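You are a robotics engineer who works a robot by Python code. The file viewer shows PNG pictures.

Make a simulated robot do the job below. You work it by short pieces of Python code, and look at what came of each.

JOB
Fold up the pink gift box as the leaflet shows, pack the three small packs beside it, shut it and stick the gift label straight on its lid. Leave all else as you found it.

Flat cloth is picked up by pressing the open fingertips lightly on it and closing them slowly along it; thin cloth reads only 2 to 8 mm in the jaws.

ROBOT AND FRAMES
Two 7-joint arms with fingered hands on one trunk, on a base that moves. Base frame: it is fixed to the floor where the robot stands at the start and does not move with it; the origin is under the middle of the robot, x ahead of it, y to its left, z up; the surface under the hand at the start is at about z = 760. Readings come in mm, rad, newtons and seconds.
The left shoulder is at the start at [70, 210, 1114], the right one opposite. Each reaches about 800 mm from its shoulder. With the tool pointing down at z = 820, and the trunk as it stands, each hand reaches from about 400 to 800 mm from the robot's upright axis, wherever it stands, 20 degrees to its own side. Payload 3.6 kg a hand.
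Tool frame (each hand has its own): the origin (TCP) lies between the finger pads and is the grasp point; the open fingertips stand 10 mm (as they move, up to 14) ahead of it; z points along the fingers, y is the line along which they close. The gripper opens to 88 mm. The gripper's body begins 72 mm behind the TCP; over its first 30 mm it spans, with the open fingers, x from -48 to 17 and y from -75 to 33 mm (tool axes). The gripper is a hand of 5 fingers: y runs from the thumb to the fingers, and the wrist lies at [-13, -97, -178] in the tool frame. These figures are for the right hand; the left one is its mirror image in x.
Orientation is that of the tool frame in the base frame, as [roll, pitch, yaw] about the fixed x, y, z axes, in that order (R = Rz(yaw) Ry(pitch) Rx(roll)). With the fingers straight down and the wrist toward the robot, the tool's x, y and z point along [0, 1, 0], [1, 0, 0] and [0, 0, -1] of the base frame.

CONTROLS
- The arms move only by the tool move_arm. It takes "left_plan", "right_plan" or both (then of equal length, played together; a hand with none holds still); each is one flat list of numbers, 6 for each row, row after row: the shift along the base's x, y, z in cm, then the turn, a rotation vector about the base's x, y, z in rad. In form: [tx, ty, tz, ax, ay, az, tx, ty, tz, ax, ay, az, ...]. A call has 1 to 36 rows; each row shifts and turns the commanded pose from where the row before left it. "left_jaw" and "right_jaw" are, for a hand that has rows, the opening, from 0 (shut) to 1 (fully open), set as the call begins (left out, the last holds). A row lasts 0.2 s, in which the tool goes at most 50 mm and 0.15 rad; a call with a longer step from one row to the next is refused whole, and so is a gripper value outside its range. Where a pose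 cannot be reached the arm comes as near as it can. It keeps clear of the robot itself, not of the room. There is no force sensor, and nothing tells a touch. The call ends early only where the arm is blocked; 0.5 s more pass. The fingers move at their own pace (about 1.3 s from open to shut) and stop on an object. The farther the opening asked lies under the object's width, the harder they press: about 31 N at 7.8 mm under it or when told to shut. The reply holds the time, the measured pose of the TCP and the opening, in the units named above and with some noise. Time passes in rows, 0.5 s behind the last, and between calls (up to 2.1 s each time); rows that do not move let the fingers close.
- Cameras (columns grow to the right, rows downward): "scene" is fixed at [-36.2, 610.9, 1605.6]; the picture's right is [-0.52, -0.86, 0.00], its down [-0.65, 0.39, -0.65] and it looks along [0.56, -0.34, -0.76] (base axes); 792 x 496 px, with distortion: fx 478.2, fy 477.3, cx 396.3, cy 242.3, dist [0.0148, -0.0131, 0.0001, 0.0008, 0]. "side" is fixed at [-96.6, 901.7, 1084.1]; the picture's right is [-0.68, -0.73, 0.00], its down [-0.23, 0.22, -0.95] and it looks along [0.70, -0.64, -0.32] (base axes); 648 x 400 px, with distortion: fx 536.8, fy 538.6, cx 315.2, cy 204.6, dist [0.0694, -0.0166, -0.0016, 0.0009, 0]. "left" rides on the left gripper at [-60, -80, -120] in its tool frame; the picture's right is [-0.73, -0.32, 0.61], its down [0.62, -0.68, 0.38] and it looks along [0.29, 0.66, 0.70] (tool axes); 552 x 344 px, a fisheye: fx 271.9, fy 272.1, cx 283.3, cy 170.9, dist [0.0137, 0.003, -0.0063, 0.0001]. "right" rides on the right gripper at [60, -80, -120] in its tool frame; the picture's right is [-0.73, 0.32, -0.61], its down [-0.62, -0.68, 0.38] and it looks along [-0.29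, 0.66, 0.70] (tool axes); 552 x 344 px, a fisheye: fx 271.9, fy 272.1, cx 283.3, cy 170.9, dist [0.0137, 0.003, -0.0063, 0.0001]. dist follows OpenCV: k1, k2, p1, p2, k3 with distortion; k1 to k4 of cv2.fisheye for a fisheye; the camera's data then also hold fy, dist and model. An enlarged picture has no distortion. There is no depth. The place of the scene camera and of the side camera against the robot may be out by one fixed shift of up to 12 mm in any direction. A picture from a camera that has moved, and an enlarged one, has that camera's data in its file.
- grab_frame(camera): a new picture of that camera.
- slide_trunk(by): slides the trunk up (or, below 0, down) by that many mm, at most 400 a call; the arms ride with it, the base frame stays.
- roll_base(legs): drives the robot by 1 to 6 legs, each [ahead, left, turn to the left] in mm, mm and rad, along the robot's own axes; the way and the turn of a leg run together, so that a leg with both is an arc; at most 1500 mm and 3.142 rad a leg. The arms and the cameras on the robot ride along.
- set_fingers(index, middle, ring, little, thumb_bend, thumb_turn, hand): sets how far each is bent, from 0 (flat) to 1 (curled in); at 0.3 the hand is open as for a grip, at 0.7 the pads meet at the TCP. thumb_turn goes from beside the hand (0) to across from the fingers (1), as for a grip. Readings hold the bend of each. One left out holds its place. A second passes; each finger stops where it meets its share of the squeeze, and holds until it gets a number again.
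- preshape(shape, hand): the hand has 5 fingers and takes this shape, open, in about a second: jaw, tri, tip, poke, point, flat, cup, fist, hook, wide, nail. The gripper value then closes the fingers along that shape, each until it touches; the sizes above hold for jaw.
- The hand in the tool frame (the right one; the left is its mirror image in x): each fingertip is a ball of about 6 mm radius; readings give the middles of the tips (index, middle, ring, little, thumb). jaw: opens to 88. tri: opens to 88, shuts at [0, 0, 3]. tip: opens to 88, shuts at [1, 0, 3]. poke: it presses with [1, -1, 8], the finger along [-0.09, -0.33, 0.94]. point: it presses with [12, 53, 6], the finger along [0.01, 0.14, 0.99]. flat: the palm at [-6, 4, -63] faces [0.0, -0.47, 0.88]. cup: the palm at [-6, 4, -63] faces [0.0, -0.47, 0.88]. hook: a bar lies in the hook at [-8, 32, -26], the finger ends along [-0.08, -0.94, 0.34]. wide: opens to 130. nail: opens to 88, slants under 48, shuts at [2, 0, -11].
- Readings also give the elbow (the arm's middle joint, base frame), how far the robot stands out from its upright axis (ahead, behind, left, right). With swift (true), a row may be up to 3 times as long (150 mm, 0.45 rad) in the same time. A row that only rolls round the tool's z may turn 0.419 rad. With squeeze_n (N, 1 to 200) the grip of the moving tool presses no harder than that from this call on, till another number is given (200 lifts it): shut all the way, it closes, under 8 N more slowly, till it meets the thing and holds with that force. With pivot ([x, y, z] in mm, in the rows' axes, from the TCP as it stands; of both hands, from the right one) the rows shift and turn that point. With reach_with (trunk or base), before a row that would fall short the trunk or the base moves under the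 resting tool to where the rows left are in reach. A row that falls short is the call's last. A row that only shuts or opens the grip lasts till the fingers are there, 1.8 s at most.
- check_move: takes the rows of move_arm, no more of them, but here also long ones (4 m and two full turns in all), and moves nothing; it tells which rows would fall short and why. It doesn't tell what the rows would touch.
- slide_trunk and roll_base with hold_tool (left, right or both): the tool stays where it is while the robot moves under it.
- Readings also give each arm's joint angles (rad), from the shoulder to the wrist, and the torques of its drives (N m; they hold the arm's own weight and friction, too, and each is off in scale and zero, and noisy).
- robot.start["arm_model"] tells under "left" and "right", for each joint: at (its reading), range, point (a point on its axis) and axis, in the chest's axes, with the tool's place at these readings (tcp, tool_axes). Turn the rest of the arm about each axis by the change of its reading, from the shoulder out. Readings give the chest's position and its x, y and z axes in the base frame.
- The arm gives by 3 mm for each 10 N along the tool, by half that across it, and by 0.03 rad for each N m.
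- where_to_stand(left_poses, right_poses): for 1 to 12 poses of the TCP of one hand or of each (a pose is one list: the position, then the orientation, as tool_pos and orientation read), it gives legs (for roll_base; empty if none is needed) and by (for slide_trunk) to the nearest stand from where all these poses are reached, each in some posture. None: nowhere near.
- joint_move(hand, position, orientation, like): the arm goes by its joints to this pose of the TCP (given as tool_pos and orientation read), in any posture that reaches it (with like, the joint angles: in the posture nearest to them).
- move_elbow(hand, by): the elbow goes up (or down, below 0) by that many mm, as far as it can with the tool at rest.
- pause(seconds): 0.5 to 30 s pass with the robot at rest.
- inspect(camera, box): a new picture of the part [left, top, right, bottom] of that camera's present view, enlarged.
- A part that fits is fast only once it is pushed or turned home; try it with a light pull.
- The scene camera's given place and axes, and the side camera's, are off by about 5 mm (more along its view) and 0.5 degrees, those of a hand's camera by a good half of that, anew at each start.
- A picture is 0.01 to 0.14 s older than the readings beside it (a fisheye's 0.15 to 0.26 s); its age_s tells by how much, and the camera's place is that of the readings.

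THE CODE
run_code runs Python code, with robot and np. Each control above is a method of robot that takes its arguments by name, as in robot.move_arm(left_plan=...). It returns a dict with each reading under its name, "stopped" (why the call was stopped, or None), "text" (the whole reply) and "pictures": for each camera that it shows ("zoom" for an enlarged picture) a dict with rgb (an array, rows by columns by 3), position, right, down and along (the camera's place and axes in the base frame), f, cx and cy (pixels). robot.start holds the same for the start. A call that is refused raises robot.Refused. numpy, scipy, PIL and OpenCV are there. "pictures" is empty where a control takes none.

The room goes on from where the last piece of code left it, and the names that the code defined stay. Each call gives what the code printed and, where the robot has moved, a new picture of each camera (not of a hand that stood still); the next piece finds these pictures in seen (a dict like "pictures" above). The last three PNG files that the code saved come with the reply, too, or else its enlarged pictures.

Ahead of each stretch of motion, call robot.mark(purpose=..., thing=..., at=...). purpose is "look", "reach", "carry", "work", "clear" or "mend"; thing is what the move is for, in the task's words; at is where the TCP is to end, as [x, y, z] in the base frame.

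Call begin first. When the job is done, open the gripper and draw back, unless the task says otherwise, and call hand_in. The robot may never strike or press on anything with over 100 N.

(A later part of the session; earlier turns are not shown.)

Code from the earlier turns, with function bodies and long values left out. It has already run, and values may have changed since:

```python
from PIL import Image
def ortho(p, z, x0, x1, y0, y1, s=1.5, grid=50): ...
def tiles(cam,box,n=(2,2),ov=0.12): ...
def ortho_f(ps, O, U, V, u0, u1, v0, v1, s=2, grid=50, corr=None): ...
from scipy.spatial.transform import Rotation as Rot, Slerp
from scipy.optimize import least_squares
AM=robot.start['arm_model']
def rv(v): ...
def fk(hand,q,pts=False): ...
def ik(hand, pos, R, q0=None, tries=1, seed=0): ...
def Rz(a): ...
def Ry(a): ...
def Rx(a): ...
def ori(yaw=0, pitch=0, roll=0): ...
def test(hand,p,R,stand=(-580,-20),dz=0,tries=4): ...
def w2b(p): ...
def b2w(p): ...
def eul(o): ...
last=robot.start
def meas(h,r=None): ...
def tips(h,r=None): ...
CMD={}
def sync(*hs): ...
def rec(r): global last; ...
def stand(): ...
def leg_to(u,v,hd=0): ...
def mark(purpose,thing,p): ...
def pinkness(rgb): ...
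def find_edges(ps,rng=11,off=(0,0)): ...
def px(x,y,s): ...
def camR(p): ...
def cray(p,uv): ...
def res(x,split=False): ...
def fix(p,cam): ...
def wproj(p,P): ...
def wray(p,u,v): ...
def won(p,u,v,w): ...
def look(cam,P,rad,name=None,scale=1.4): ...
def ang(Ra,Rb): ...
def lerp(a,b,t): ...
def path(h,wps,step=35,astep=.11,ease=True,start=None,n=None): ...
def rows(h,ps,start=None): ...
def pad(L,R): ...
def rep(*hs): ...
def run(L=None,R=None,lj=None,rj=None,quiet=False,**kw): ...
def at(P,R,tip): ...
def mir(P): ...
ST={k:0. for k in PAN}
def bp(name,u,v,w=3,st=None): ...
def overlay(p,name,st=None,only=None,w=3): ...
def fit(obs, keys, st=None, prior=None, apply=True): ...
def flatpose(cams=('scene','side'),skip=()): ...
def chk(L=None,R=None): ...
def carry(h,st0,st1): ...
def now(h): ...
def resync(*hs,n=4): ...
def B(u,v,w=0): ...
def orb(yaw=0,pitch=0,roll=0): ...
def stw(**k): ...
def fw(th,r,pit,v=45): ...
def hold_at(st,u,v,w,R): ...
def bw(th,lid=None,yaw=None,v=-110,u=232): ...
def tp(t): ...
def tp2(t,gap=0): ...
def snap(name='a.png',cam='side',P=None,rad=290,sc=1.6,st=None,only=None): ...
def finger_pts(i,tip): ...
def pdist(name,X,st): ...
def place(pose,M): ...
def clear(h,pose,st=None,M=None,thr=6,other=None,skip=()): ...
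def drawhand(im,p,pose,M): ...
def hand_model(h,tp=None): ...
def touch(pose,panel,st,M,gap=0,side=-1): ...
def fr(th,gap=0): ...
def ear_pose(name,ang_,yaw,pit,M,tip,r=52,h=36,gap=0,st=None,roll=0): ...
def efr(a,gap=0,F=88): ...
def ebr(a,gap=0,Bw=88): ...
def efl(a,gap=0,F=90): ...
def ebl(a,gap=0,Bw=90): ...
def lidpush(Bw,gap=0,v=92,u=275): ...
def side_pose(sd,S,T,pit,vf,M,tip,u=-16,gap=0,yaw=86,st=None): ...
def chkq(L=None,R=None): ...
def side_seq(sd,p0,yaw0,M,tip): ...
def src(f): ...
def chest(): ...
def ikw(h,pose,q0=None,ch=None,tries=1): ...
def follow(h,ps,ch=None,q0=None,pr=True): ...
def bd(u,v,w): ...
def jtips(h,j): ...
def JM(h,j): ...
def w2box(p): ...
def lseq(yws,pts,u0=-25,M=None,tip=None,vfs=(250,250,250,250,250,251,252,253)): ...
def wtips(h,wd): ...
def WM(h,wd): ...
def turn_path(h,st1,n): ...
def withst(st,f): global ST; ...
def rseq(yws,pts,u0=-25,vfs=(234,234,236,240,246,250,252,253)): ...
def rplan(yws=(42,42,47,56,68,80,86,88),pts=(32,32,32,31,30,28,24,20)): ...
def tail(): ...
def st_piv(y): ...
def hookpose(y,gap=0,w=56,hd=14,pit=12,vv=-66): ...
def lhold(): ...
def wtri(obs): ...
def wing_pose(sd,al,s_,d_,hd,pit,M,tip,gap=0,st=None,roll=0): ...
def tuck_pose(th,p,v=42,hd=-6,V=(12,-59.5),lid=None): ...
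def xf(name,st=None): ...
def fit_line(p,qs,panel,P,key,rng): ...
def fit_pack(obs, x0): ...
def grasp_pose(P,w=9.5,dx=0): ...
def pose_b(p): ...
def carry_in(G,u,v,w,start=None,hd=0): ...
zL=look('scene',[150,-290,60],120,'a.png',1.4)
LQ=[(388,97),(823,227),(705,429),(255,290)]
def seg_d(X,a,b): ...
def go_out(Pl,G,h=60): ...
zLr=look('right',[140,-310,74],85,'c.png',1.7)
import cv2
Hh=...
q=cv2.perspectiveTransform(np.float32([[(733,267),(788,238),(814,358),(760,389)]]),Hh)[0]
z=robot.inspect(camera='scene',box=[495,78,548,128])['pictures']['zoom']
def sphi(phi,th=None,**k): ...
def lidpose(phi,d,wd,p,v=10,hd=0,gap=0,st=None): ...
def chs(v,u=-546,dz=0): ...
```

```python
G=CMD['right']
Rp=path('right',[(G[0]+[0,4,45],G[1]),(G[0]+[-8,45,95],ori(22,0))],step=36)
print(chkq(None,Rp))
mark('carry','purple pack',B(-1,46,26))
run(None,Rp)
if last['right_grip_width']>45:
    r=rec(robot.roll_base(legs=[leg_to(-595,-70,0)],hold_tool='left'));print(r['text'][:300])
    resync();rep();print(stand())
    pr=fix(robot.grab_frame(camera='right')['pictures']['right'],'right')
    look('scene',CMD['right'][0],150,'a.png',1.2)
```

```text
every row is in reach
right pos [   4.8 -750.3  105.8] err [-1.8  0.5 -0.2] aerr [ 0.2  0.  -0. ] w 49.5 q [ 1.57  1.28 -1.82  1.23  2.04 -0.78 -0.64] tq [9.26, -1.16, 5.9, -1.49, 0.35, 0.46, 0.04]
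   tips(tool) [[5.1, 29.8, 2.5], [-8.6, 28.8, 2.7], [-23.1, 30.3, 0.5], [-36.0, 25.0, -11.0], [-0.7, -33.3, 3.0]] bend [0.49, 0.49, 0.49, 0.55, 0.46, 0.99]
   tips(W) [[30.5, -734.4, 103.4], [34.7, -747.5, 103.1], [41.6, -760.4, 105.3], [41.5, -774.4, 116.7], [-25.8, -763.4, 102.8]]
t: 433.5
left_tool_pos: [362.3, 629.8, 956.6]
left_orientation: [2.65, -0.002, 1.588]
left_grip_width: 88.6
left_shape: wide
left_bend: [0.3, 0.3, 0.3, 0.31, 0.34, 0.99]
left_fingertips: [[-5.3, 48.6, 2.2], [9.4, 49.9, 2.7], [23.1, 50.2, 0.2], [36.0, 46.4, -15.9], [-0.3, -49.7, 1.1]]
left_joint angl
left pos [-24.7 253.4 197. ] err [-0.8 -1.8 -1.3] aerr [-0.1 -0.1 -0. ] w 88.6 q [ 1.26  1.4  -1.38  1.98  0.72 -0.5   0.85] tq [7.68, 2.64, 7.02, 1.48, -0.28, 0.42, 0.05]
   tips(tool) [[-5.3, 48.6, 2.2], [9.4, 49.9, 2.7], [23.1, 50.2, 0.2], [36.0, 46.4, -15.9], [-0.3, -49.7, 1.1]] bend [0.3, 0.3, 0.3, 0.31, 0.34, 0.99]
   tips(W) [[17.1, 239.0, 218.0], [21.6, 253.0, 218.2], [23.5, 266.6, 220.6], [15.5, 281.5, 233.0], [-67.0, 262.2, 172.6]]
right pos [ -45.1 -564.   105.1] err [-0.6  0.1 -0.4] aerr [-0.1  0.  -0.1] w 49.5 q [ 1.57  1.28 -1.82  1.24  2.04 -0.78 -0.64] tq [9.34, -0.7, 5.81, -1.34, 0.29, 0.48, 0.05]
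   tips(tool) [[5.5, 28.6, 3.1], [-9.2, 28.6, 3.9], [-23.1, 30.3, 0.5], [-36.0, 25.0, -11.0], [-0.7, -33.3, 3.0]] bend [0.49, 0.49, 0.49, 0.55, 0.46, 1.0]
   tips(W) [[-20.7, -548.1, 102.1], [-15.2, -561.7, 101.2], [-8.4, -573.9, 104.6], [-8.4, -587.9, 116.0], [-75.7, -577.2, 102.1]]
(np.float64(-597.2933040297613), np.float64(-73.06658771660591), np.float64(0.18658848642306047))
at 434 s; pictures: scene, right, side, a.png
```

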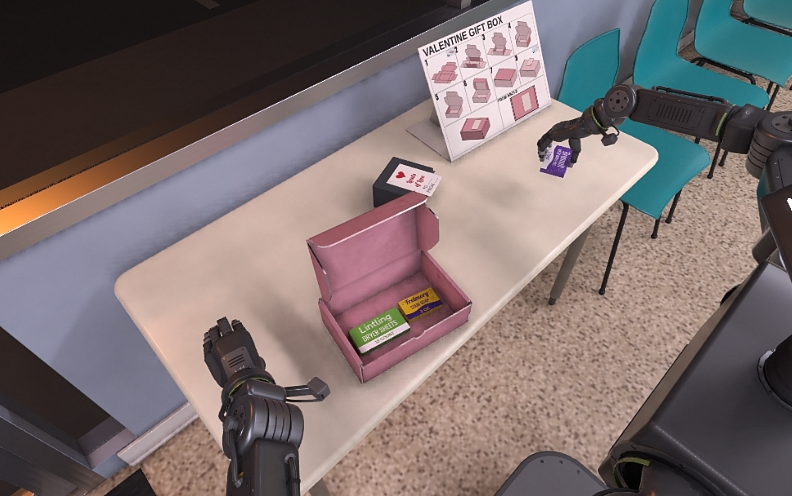

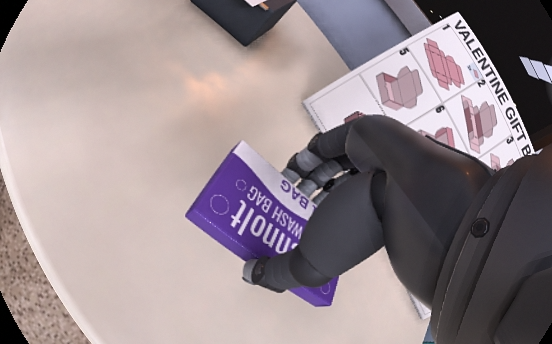

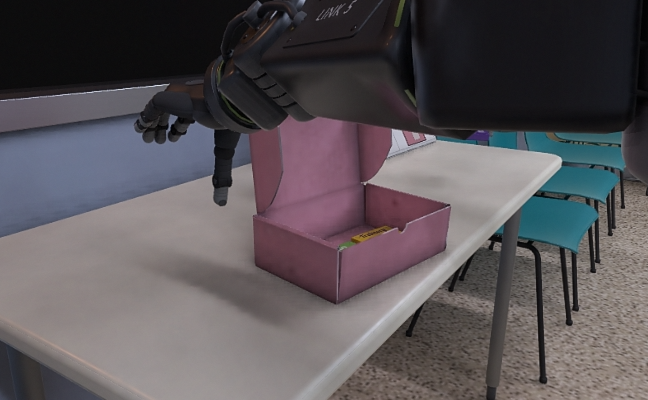

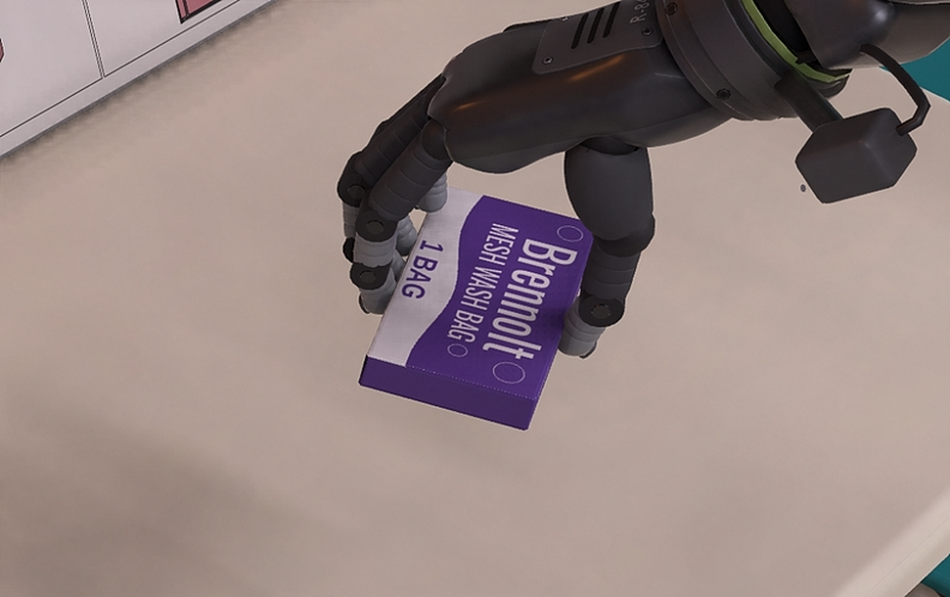

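```python
pz=look('scene',CMD['right'][0],150,'a.png',1.2)
pT,RT=CMD['right']
def packpts(x):
    R=Rot.from_rotvec(x[3:]).as_matrix()
    # tool frame: x long, y across, z down
    c=[(50.45,27.95,-6),(50.45,-27.95,-6),(-50.45,27.95,-6),(50.45,27.95,6),(50.45,-27.95,6),(-50.45,-27.95,-6)]
    return np.array([pT+RT@(x[:3]+R@np.array(q)) for q in c])
ob=[(366,356),(529,399),(450,187),(359,383),(527,430)]
def f(x):
    P=packpts(x);o=(wproj(pz,P[:5])-ob).ravel()
    hr=wproj(pr,P[[0,1,5]])-[(243,141),(190,215),(331,305)]
    return np.r_[o,hr.ravel()*2]
s=least_squares(f,np.array([-7,0,4,0,0,0.]));print(s.x[:3].round(1),np.degrees(s.x[3:]).round(1),s.fun.round(1))
Pl=(B(-1,46,26.3),orb(0,0))
Rp=path('right',[(np.array([-90,-380,110.]),ori(12,0)),(B(-44,-160,110),orb(10,0)),(B(-35,-50,108),orb(3,0)),(B(-8,36,96),Pl[1]),(B(-1,46,48),Pl[1])],step=40)
print(len(Rp),chkq(None,Rp+[Pl]))
M=hand_model('right')
for p in Rp[6:]+[Pl]: print(w2box(p[0]).round(0),clear('right',p,None,M,14,(CMD['left'],hand_model('left'))))
```

```text
[-7.5 -1.9  5.4] [0.4 0.2 1.8] [-0.2  0.3  8.8  5.9 -7.2 -4.2 -1.1  1.6  1.4  3.2  1.5  0.7  6.  -7.2 -1.3  7.5]
18 every row is in reach
[  13. -301.  110.] 
[  -1. -265.  110.] 
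[ -16. -229.  110.] 
[ -30. -194.  110.] 
[ -44. -158.  110.] 
[ -41. -120.  109.] 
[-38. -82. 109.] 
[-33. -44. 107.] 
[-22.  -8. 102.] 
[-10.  28.  97.] 
[-4. 42. 67.] 
[-1. 46. 48.] 
[-1. 46. 26.] base:middle3:13 base:thumb3:14
at 434 s; pictures: scene, side, a.png
```

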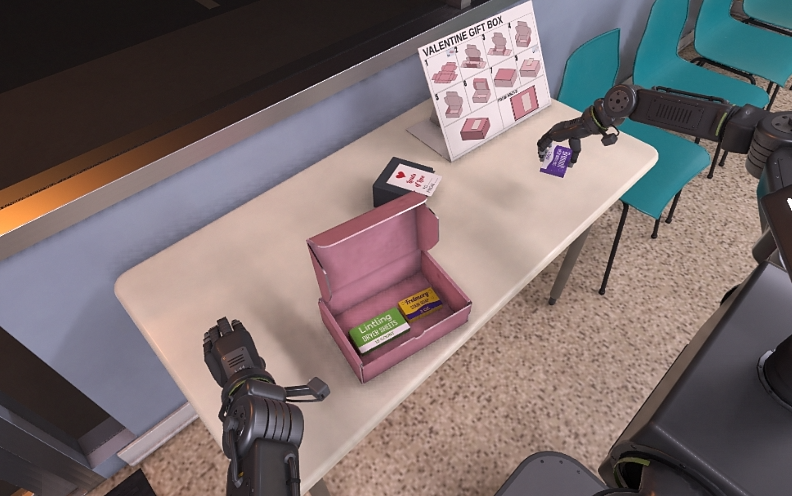

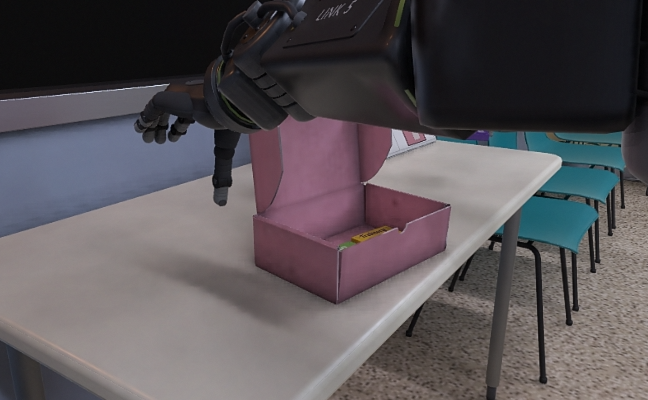

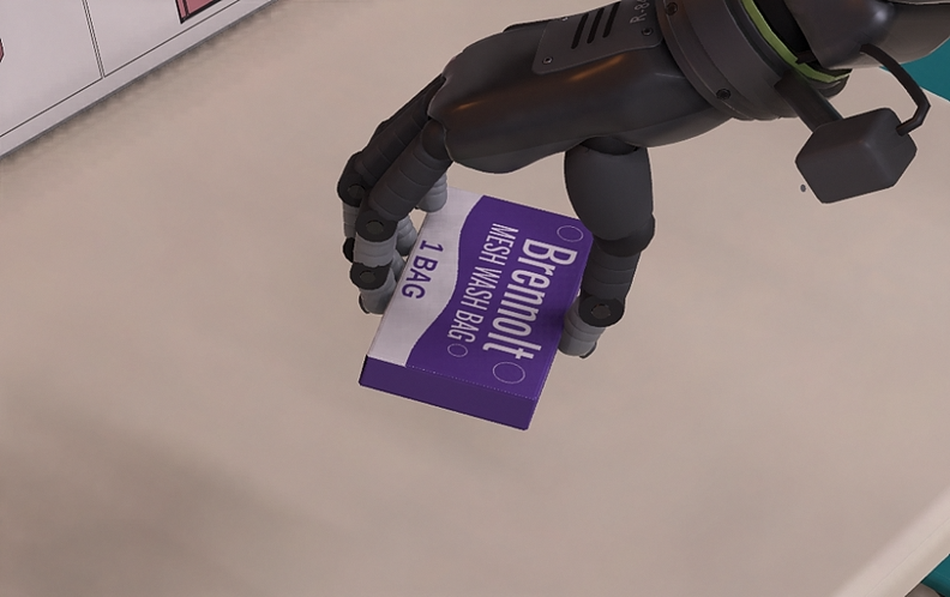

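```python
mark('carry','purple pack',Pl[0])
run(None,Rp[:11],quiet=True)
zw=look('right',B(50,-114,95),90,'b.png',1.3)
run(None,Rp[11:],quiet=True)
resync('right',n=2);rep('right');print(w2box(CMD['right'][0]))
pz=snap('a.png','scene',B(0,20,50),170,1.4)
overlay(zw,'c.png')
```

```text
right pos [-49.8  20.   49.3] err [-1.6 -1.  -1. ] aerr [ 0.   0.1 -0.1] w 49.3 q [ 1.52 -0.04 -1.91  1.35  0.92 -1.32  1.8 ] tq [13.67, -1.27, 5.2, -1.66, -0.43, 0.04, 0.07]
   tips(tool) [[3.5, 28.8, 2.9], [-9.0, 29.3, 3.0], [-23.3, 29.1, -0.4], [-36.0, 25.0, -11.0], [-0.7, -33.3, 3.0]] bend [0.49, 0.49, 0.49, 0.55, 0.46, 0.99]
   tips(W) [[-20.9, 17.8, 46.2], [-22.9, 5.5, 46.2], [-25.8, -8.5, 49.6], [-32.2, -20.1, 60.3], [-82.6, 25.8, 46.5]]
[-0.81 45.96 50.38]
at 438 s; pictures: scene, right, side, b.png, a.png, c.png
```

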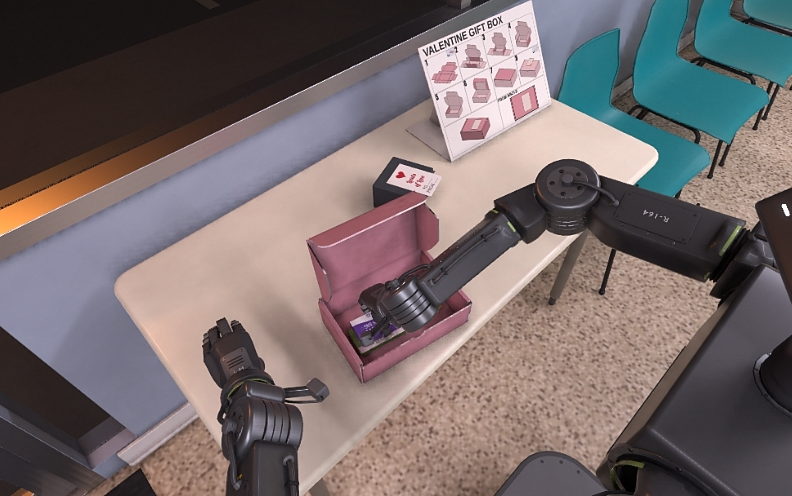

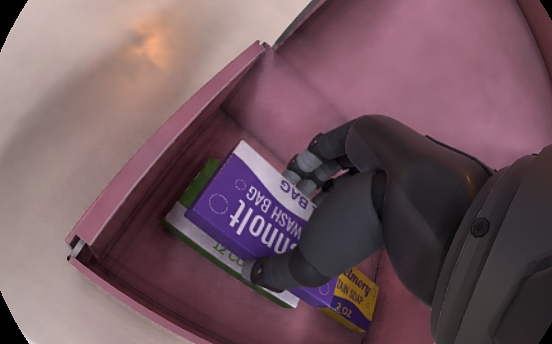

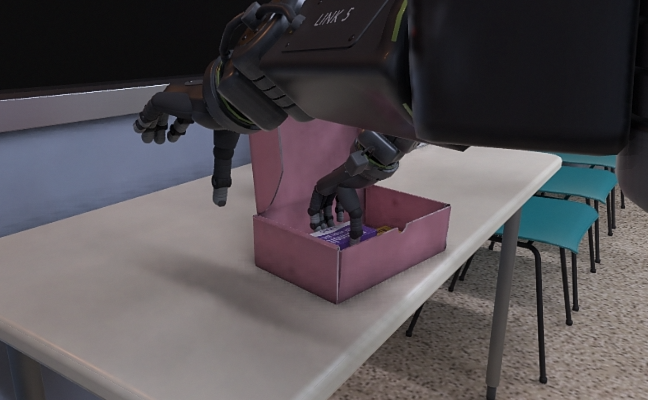

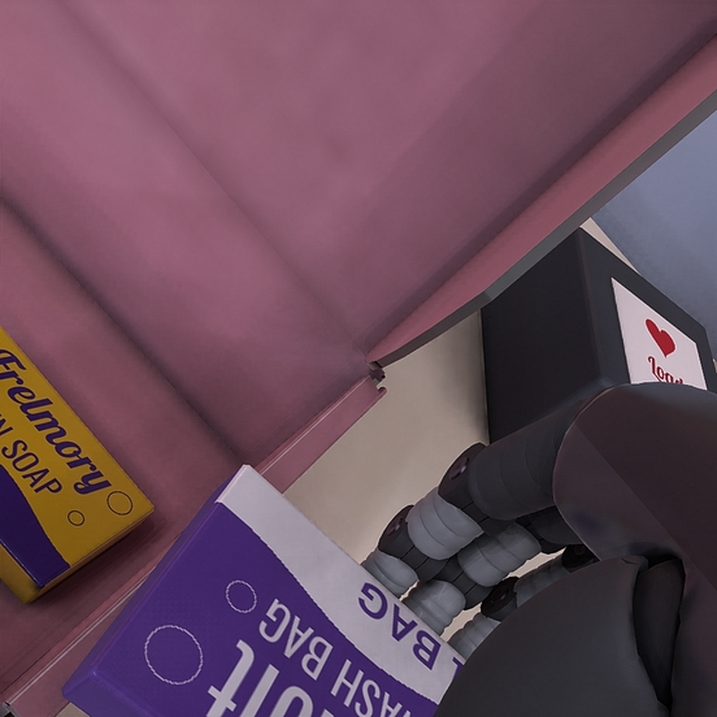

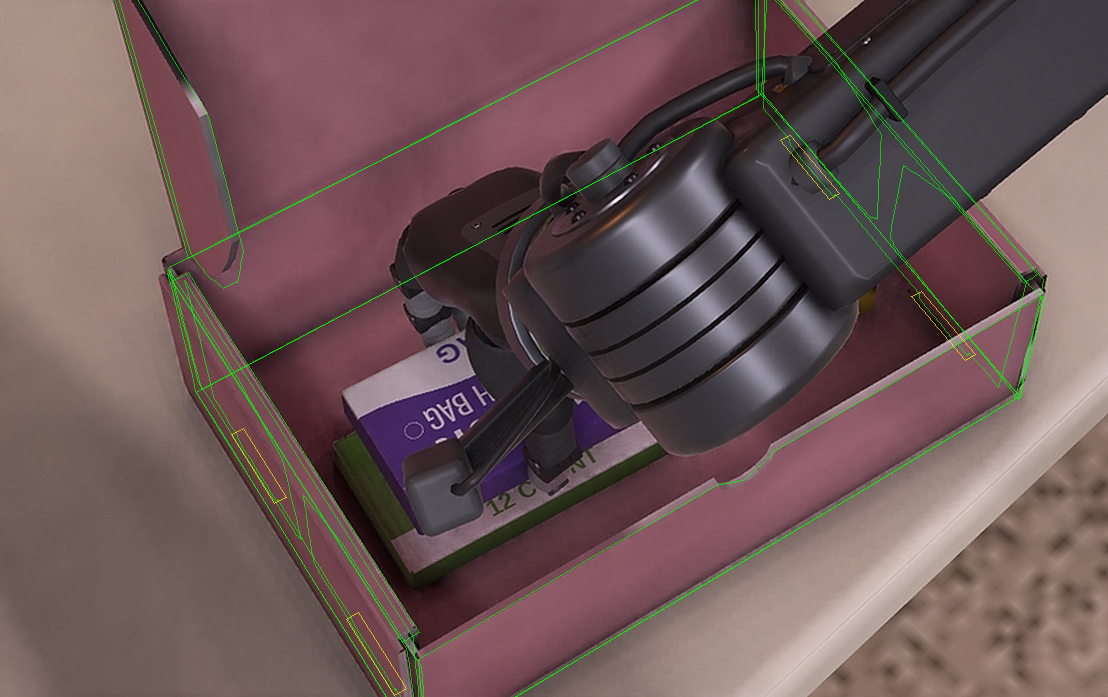

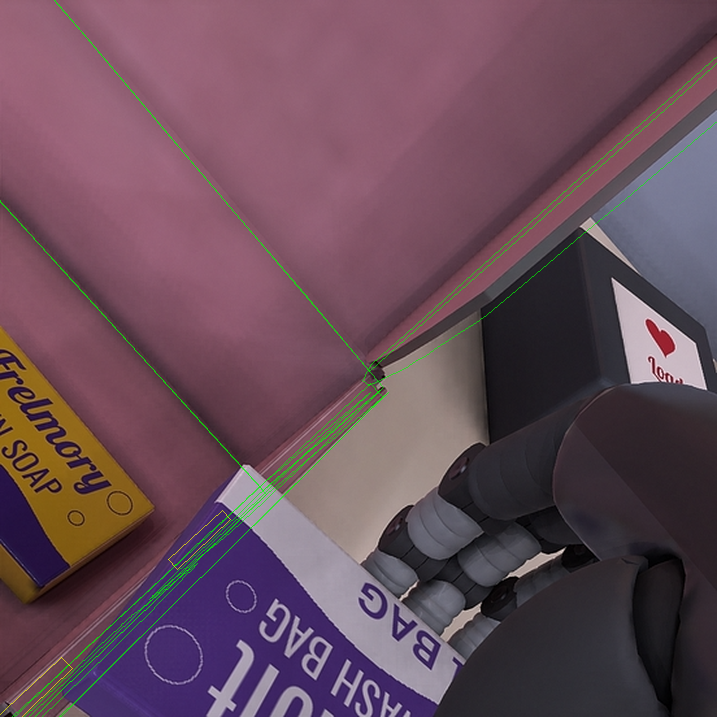

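```python
Pl=(B(0,46,27.2),orb(-1.5,0))
mark('carry','purple pack',Pl[0])
run(None,[lerp(CMD['right'],Pl,.6),lerp(CMD['right'],Pl,.9),Pl])
ML105=WM('left',105);MR80=WM('right',80)
def rwing(phi,gap,al=93,d=112,dep=40,hd=62,p=25):
    s=sphi(phi);s['wR']=al;R=orb(hd,p)
    return touch(at(bp('wR',152+d,-(111.3+dep),-6.5,s),R,wtips('right',80)[0]),'wR',s,MR80,gap),s
def lidp(phi,d,wd,p,v=-15,hd=-6,gap=0,M=None,st=None):
    s=st or sphi(phi);R=Rz(s['yaw'])@ori(hd,p,0)
    return touch(at(bp('lid',305.5-d,v,-6,s),R,wtips('left',wd)[1]),'lid',s,M or WM('left',wd),gap),s
for phi,d in ((97.4,13),(85,15),(70,18),(55,22),(45,25),(36,28)):
    l,s=lidp(phi,d,105,0,M=ML105);r_,s=rwing(phi,0)
    print(phi,w2box(l[0]).round(0),clear('left',l,s,ML105,16,(r_,MR80)),'|',w2box(r_[0]).round(0),clear('right',r_,s,MR80,12))
s=sphi(34,B=90)
for hd,p,v in ((62,5,-58),(70,5,-50),(70,15,-55),(80,10,-45)):
    bk=touch(at(B(90,v,56),orb(hd,p),wtips('right',80)[0]),'B',s,MR80,0)
    print(hd,p,w2box(bk[0]).round(0),clear('right',bk,s,MR80,14));follow('right',[rwing(97,0)[0],rwing(36,0)[0],bk])
```

```text
right pos [-47.3  20.3  26.9] err [ 0.1 -0.7 -0.3] aerr [ 0.1 -0.5 -0.2] w 48.9 q [ 1.37 -0.04 -1.81  1.29  0.76 -1.37  1.77] tq [10.9, -1.27, 4.09, -0.42, 0.0, -0.01, 0.01]
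   tips(tool) [[5.9, 29.1, 2.9], [-9.0, 29.3, 3.0], [-23.3, 29.1, -0.4], [-36.0, 25.0, -11.0], [-0.7, -34.3, 2.1]] bend [0.49, 0.49, 0.5, 0.55, 0.47, 1.0]
   tips(W) [[-17.6, 19.6, 24.3], [-20.7, 5.0, 24.1], [-24.1, -8.9, 27.5], [-31.0, -20.4, 38.0], [-80.9, 27.1, 24.6]]
97.4 [ 58. -18. 210.] lid:index2:0 lid:index3:1 lid:little3:5 tuck:index2:0 tuck:index3:3 tuck:little3:5 | [  43. -158.  175.] wR:index3:0 wR:index2:3 wR:middle2:4
85 [ 25. -18. 212.] lid:index2:0 lid:index3:1 lid:middle3:3 tuck:index2:1 tuck:index3:3 tuck:little3:6 | [  18. -158.  167.] wR:index3:0 wR:index2:3 wR:middle2:4
70 [-12. -18. 204.] lid:index3:0 lid:middle3:2 lid:index2:2 tuck:index2:4 tuck:index3:7 tuck:little3:9 | [  -8. -158.  150.] wR:index3:0 wR:index2:3 wR:middle2:3
55 [-42. -18. 186.] lid:index3:0 lid:middle3:1 lid:ring3:4 tuck:index2:10 tuck:index3:11 tuck:index1:14 | [ -29. -158.  128.] wR:index3:0 wR:index2:3 wR:middle2:3
45 [-59. -18. 170.] lid:index3:0 lid:middle3:1 lid:ring3:4 tuck:index2:14 tuck:index3:15 | [ -39. -158.  110.] wR:index3:0 wR:index2:3 wR:middle2:3
36 [-71. -18. 154.] lid:index3:0 lid:middle3:0 lid:ring3:4 | [ -46. -158.   92.] wR:index3:0 wR:index2:3 wR:middle2:3
62 5 [  74. -100.   55.] B:index2:0 B:index3:1 B:index1:7 lid:index2:1 lid:index1:5 lid:index3:6 eBR:thumb2:10 eBR:thumb3:12 SR:thumb2:6 SR:thumb3:10 PR:thumb2:9 IR:thumb2:14 wR:thumb2:13 wR:thenar:14
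e=0 m=0.62 q=[1.35, 1.02, -1.49, 1.89, 1.45, -0.42, -0.02] el=[-346. -527.  319.]
e=0 m=0.37 q=[0.87, 1.08, -1.27, 2.15, 0.79, -0.41, 0.38] el=[-394. -539.  255.]
e=0 m=0.61 q=[1.12, 0.58, -1.3, 1.45, 1.26, -0.8, -0.09] el=[-281. -427.  245.]
70 5 [ 80. -94.  55.] B:index2:0 B:index3:1 B:index1:7 lid:index2:1 lid:index1:6 lid:index3:6 eBR:thumb2:6 eBR:thumb3:8 SR:thumb2:3 SR:thumb3:6 SR:thenar:13 PR:thumb2:5 PR:thenar:12 PR:thumb3:13 IR:thumb2:10 IR:thumb3:13 wR:thumb2:11 wR:thenar:12
e=0 m=0.62 q=[1.35, 1.02, -1.49, 1.89, 1.45, -0.42, -0.02] el=[-346. -527.  319.]
e=0 m=0.37 q=[0.87, 1.08, -1.27, 2.15, 0.79, -0.41, 0.38] el=[-394. -539.  255.]
e=0 m=0.55 q=[1.09, 0.53, -1.22, 1.34, 1.4, -0.87, -0.38] el=[-276. -412.  238.]
70 15 [ 82. -98.  47.] B:index2:0 B:index3:2 B:index1:6 lid:index2:1 lid:index1:4 lid:index3:7 eBR:thumb3:11 eBR:thumb2:12 SR:thumb3:9 SR:thumb2:9 SR:thenar:11 PR:thumb2:12 PR:thenar:14
e=0 m=0.62 q=[1.35, 1.02, -1.49, 1.89, 1.45, -0.42, -0.02] el=[-346. -527.  319.]
e=0 m=0.37 q=[0.87, 1.08, -1.27, 2.15, 0.79, -0.41, 0.38] el=[-394. -539.  255.]
e=0 m=0.70 q=[0.97, 0.58, -1.13, 1.37, 1.49, -0.71, -0.54] el=[-297. -428.  215.]
80 10 [ 88. -90.  51.] B:index2:0 B:index3:1 B:index1:7 lid:index2:1 lid:index1:5 lid:index3:6 eBR:thumb2:5 eBR:thumb3:6 eBR:thenar:13 SR:thumb2:2 SR:thumb3:4 SR:thenar:7 PR:thumb2:5 PR:thenar:8 IR:thumb2:9 IR:thumb3:11 wR:thumb2:12
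e=0 m=0.62 q=[1.35, 1.02, -1.49, 1.89, 1.45, -0.42, -0.02] el=[-346. -527.  319.]
e=0 m=0.37 q=[0.87, 1.08, -1.27, 2.15, 0.79, -0.41, 0.38] el=[-394. -539.  255.]
e=0 m=0.51 q=[1.06, 0.48, -1.14, 1.18, 1.63, -0.9, -0.79] el=[-274. -398.  228.]
at 440 s; pictures: scene, right, side
```

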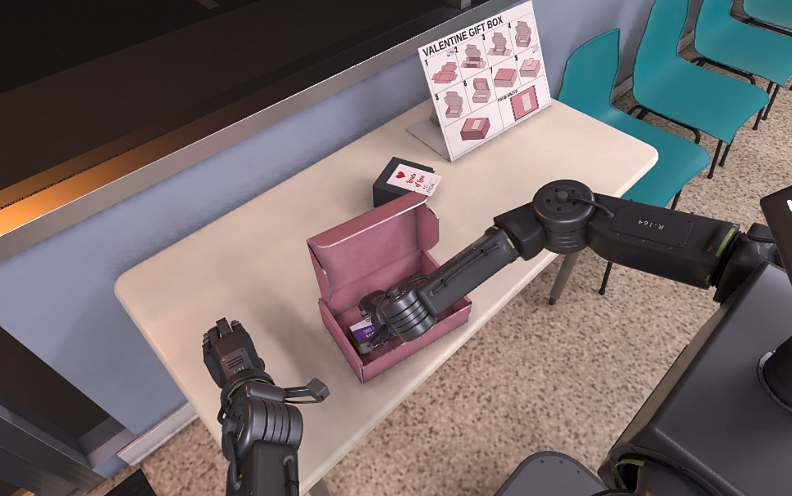

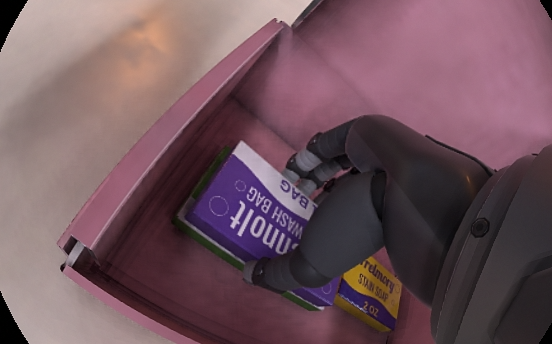

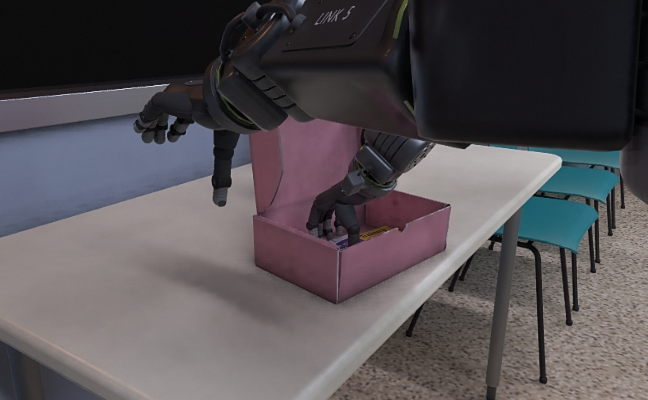

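```python
def rwing(phi,gap,al=93,d=108,dep=42,hd=62,p=42):
    s=sphi(phi);s['wR']=al;R=orb(hd,p)
    return touch(at(bp('wR',152+d,-(111.3+dep),-6.5,s),R,wtips('right',80)[0]),'wR',s,MR80,gap),s
W0,s=rwing(97.4,16,al=82.5)
L0,_=lidp(97.4,14,105,0,gap=10,M=ML105)
Pl=CMD['right']
Rp=[Pl]*2+path('right',[(Pl[0]+[0,0,30],Pl[1]),(B(-8,36,96),Pl[1]),(B(-37,-50,106),orb(4,0)),(B(-44,-165,114),orb(16,6)),(B(-20,-205,140),orb(40,24)),W0],step=40,astep=.13,start=Pl)
Lp=path('left',[(B(40,120,268),orb(-6,6)),(L0[0]+[0,12,52],L0[1]),(L0[0]+[0,0,22],L0[1])],step=34)
Lp=[CMD['left']]*(len(Rp)-len(Lp))+Lp
print(len(Rp),chkq(Lp,Rp))
for l,r_ in zip(Lp,Rp): print(w2box(l[0]).round(0),clear('left',l,None,ML105,16,(r_,MR80)),'|',w2box(r_[0]).round(0),clear('right',r_,None,MR80,12))
for phi in (97.4,60,36): r_,s=rwing(phi,0);print(clear('right',r_,s,MR80,12))
```

```text
18 every row is in reach
[-22. 280. 198.]  | [-0. 46. 27.] 
[-22. 280. 198.]  | [-0. 46. 27.] 
[-22. 280. 198.]  | [-0. 46. 47.] 
[-22. 280. 198.]  | [-6. 39. 85.] 
[-22. 280. 198.]  | [-17.  10.  99.] 
[-22. 280. 198.]  | [-29. -27. 103.] 
[-17. 267. 204.]  | [-38. -65. 107.] 
[ -6. 239. 216.]  | [ -40. -104.  110.] 
[  4. 212. 228.]  | [ -43. -143.  112.] 
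[ 15. 185. 240.]  | [ -41. -169.  117.] 
[ 25. 158. 252.]  | [ -35. -179.  123.] 
[ 36. 130. 263.]  | [ -30. -189.  130.] 
[ 44. 101. 267.]  | [ -24. -199.  136.] 
[ 50.  70. 265.]  | [ -14. -202.  142.] 
[ 57.  39. 263.]  | [   4. -195.  147.] 
[ 63.   9. 261.]  | [  21. -187.  152.] 
[ 68. -12. 244.]  | [  39. -179.  157.] 
[ 69. -18. 230.] lid:index3:14 tuck:thumb2:13 tuck:thenar:15 tuck:index3:15 | [  47. -175.  159.] 
wR:index3:0 wR:middle3:5 wR:index2:6
wR:index3:0 wR:middle3:5 wR:index2:6
wR:index3:0 wR:middle3:5 wR:index2:6
at 440 s; pictures: scene, side
```

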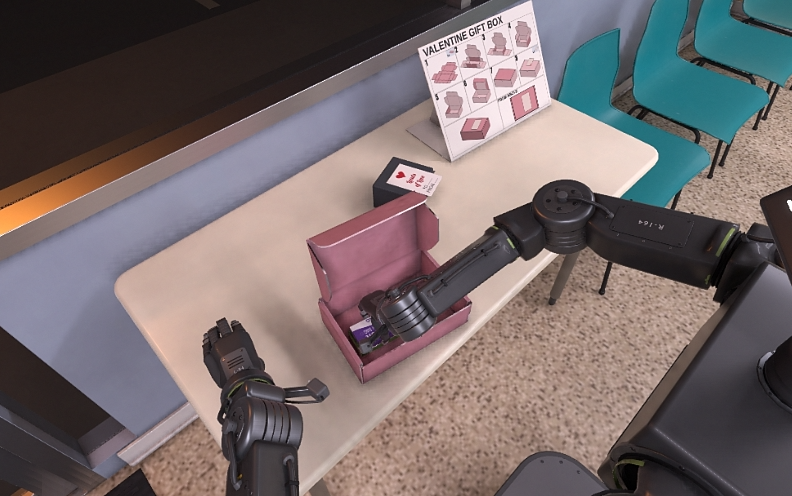

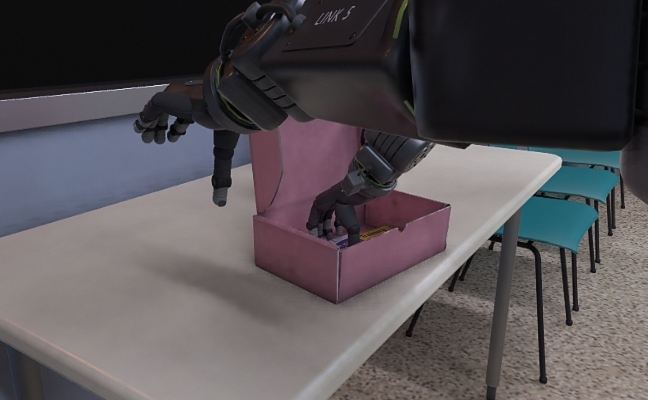

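```python
mark('clear','purple pack',Rp[9][0])
run(Lp[:10],Rp[:10],lj=105/130,rj=80/130,quiet=True,squeeze_n=200)
zl_=look('left',B(55,114,130),110,None,1.3);overlay(zl_,'b.png')
mark('reach','lid of the gift box',L0[0])
run(Lp[10:],Rp[10:],quiet=True)
resync(n=2);rep();print(w2box(CMD['left'][0]),w2box(CMD['right'][0]))
pz=snap('a.png','scene',B(30,-20,130),230,1.4)
ps=snap('c.png','side',B(30,-20,150),260,1.6)
```

```text
left pos [  6.3 -56.3 227.8] err [-0.8 -0.9 -0.2] aerr [-0.1 -0.  -0.1] w 99.4 q [ 1.67  0.41 -1.55  1.54  1.17 -1.21  0.91] tq [13.63, 0.15, 6.53, 0.49, -0.42, 0.37, 0.06]
   tips(tool) [[-3.6, 55.3, -0.4], [9.2, 57.8, -0.9], [23.2, 59.2, -5.7], [35.4, 56.2, -21.4], [-0.1, -58.6, -1.9]] bend [0.25, 0.25, 0.23, 0.16, 0.02, 0.99]
   tips(W) [[58.1, -76.0, 228.2], [64.3, -64.5, 228.7], [69.7, -51.5, 233.4], [70.5, -39.0, 249.1], [-49.7, -39.2, 229.8]]
right pos [ -43.9 -206.5  156. ] err [ 1.1 -0.6 -1.3] aerr [ 0.   0.1 -0.1] w 80.2 q [ 1.1   1.11 -1.4   1.88 -0.4   0.11  1.67] tq [10.31, 2.97, 5.97, 0.64, 0.17, -0.06, 0.1]
   tips(tool) [[5.2, 45.9, 3.1], [-8.2, 44.9, 3.0], [-23.9, 46.0, 0.3], [-36.4, 44.0, -14.0], [-0.5, -47.4, 2.2]] bend [0.33, 0.34, 0.34, 0.35, 0.33, 0.97]
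   tips(W) [[-25.2, -175.3, 184.6], [-15.3, -184.3, 184.0], [-3.7, -195.0, 186.6], [-1.0, -211.5, 195.8], [-64.8, -232.9, 122.5]]
[ 68.27 -18.43 228.07] [  45.99 -176.16  157.31]
at 450 s; pictures: scene, right, left, side, b.png, a.png, c.png
```

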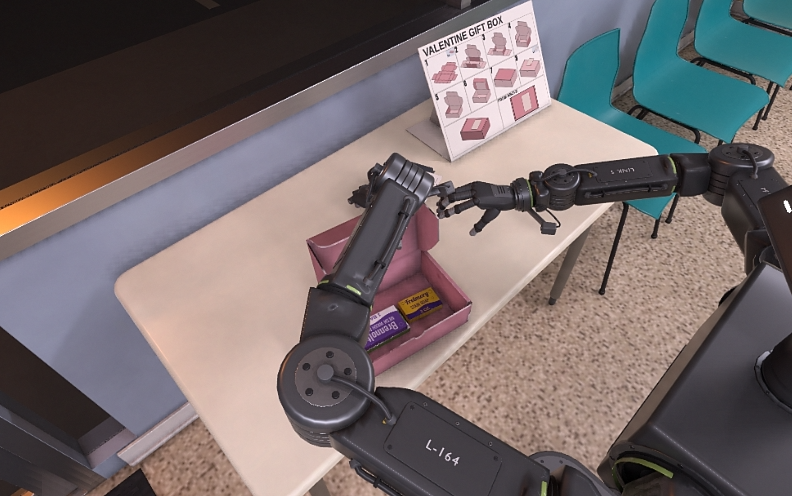

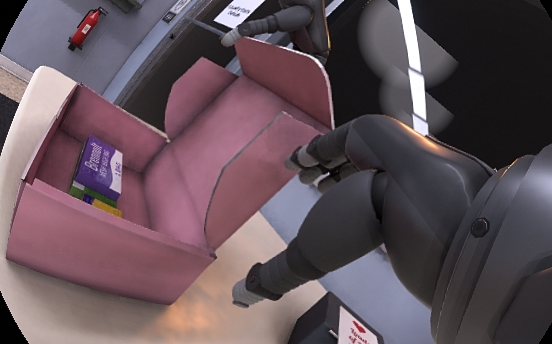

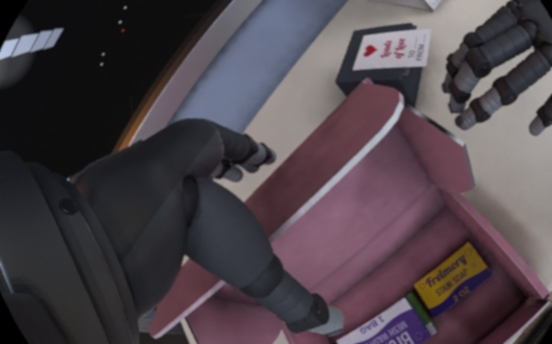

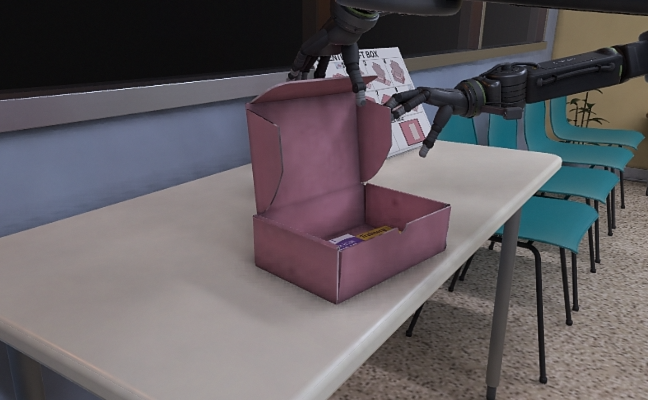

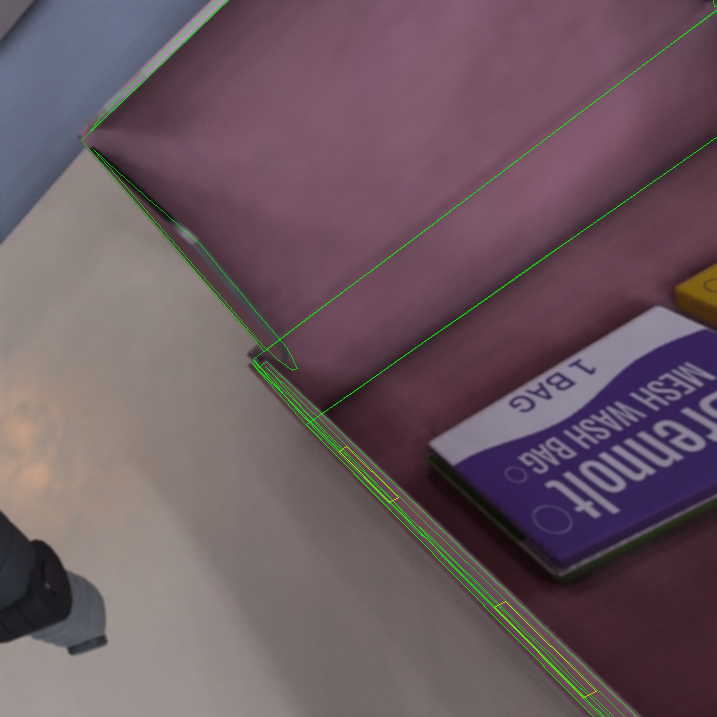

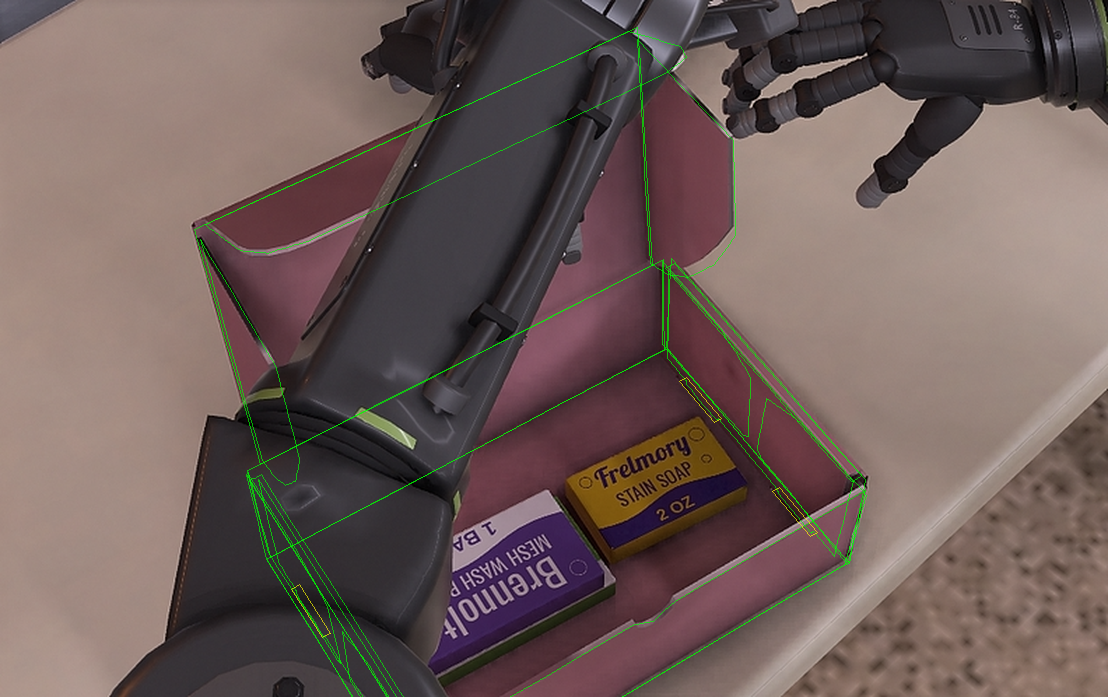

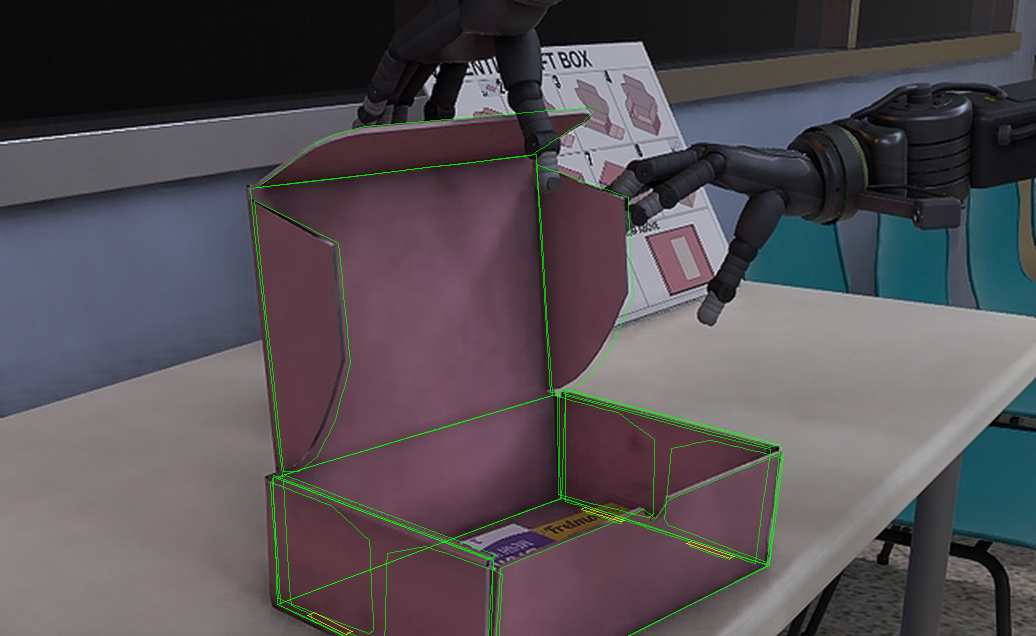

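```python
ML=hand_model('left');MR=hand_model('right')
def stp(phi):
    s=sphi(phi,B=float(np.interp(phi,[80,97.4],[90,86.64])));s['wR']=93;return s
def dd(phi): return float(np.interp(phi,[36,55,70,85,97.4],[30,24,19,15.5,13]))
def Lphi(phi): return lidp(phi,dd(phi),105,0,M=ML,st=stp(phi))[0]
def Rphi(phi,d=108,dep=42):
    s=stp(phi);R=orb(62,42)
    return touch(at(bp('wR',152+d,-(111.3+dep),-6.5,s),R,np.array(last['right_fingertips'][0])),'wR',s,MR,0)
l0=Lphi(97.4);r0=Rphi(97.4)
Lp=[lerp(CMD['left'],(l0[0]+bd(9,0,0),l0[1]),.5),(l0[0]+bd(8,0,0),l0[1]),l0]+[Lphi(p) for p in (92,85,78,71,66)]
Rp=[lerp(CMD['right'],r0,.4),lerp(CMD['right'],r0,.8),r0]+[Rphi(p) for p in (92,85,78,71,66)]
print(chkq(Lp,Rp))
mark('work','lid of the gift box',Lp[-1][0])
run(Lp,Rp)
S1=stp(66)
ps=snap('c.png','side',B(10,-20,130),240,1.6,S1)
pr=snap('b.png','right',B(20,-100,120),170,1.3,S1)
```

```text
every row is in reach
left pos [-80.3 -36.5 201.4] err [-0.1  1.2  1.2] aerr [ 0.  -0.1  0. ] w 105.6 q [ 1.74  0.59 -1.68  1.97  1.09 -1.22  1.2 ] tq [11.43, -0.19, 6.1, 0.43, -0.18, 0.06, -0.04]
   tips(tool) [[-4.3, 57.8, -2.8], [9.7, 58.9, -2.5], [23.2, 59.2, -5.7], [35.4, 56.2, -21.4], [-0.1, -58.6, -1.9]] bend [0.25, 0.24, 0.23, 0.16, 0.02, 1.0]
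   tips(W) [[-26.3, -57.6, 204.3], [-21.2, -44.5, 204.0], [-17.0, -31.7, 207.2], [-16.3, -19.2, 223.0], [-136.4, -19.5, 203.2]]
right pos [ -99.3 -170.5  127.7] err [ 1.6  0.4 -0.8] aerr [-0.1  0.1 -0.3] w 78.5 q [ 0.96  1.12 -1.4   2.08 -0.48 -0.1   1.65] tq [8.45, 2.42, 5.35, 1.34, 0.03, -0.03, 0.01]
   tips(tool) [[5.2, 45.0, 3.1], [-8.2, 44.9, 3.0], [-23.9, 46.0, 0.3], [-36.4, 44.0, -14.0], [-0.5, -47.4, 2.2]] bend [0.34, 0.34, 0.34, 0.35, 0.33, 0.97]
   tips(W) [[-80.8, -139.7, 155.5], [-70.5, -148.4, 155.5], [-59.0, -159.1, 158.2], [-56.3, -175.5, 167.5], [-120.4, -197.0, 94.4]]
at 452 s; pictures: scene, right, left, side, c.png, b.png
```

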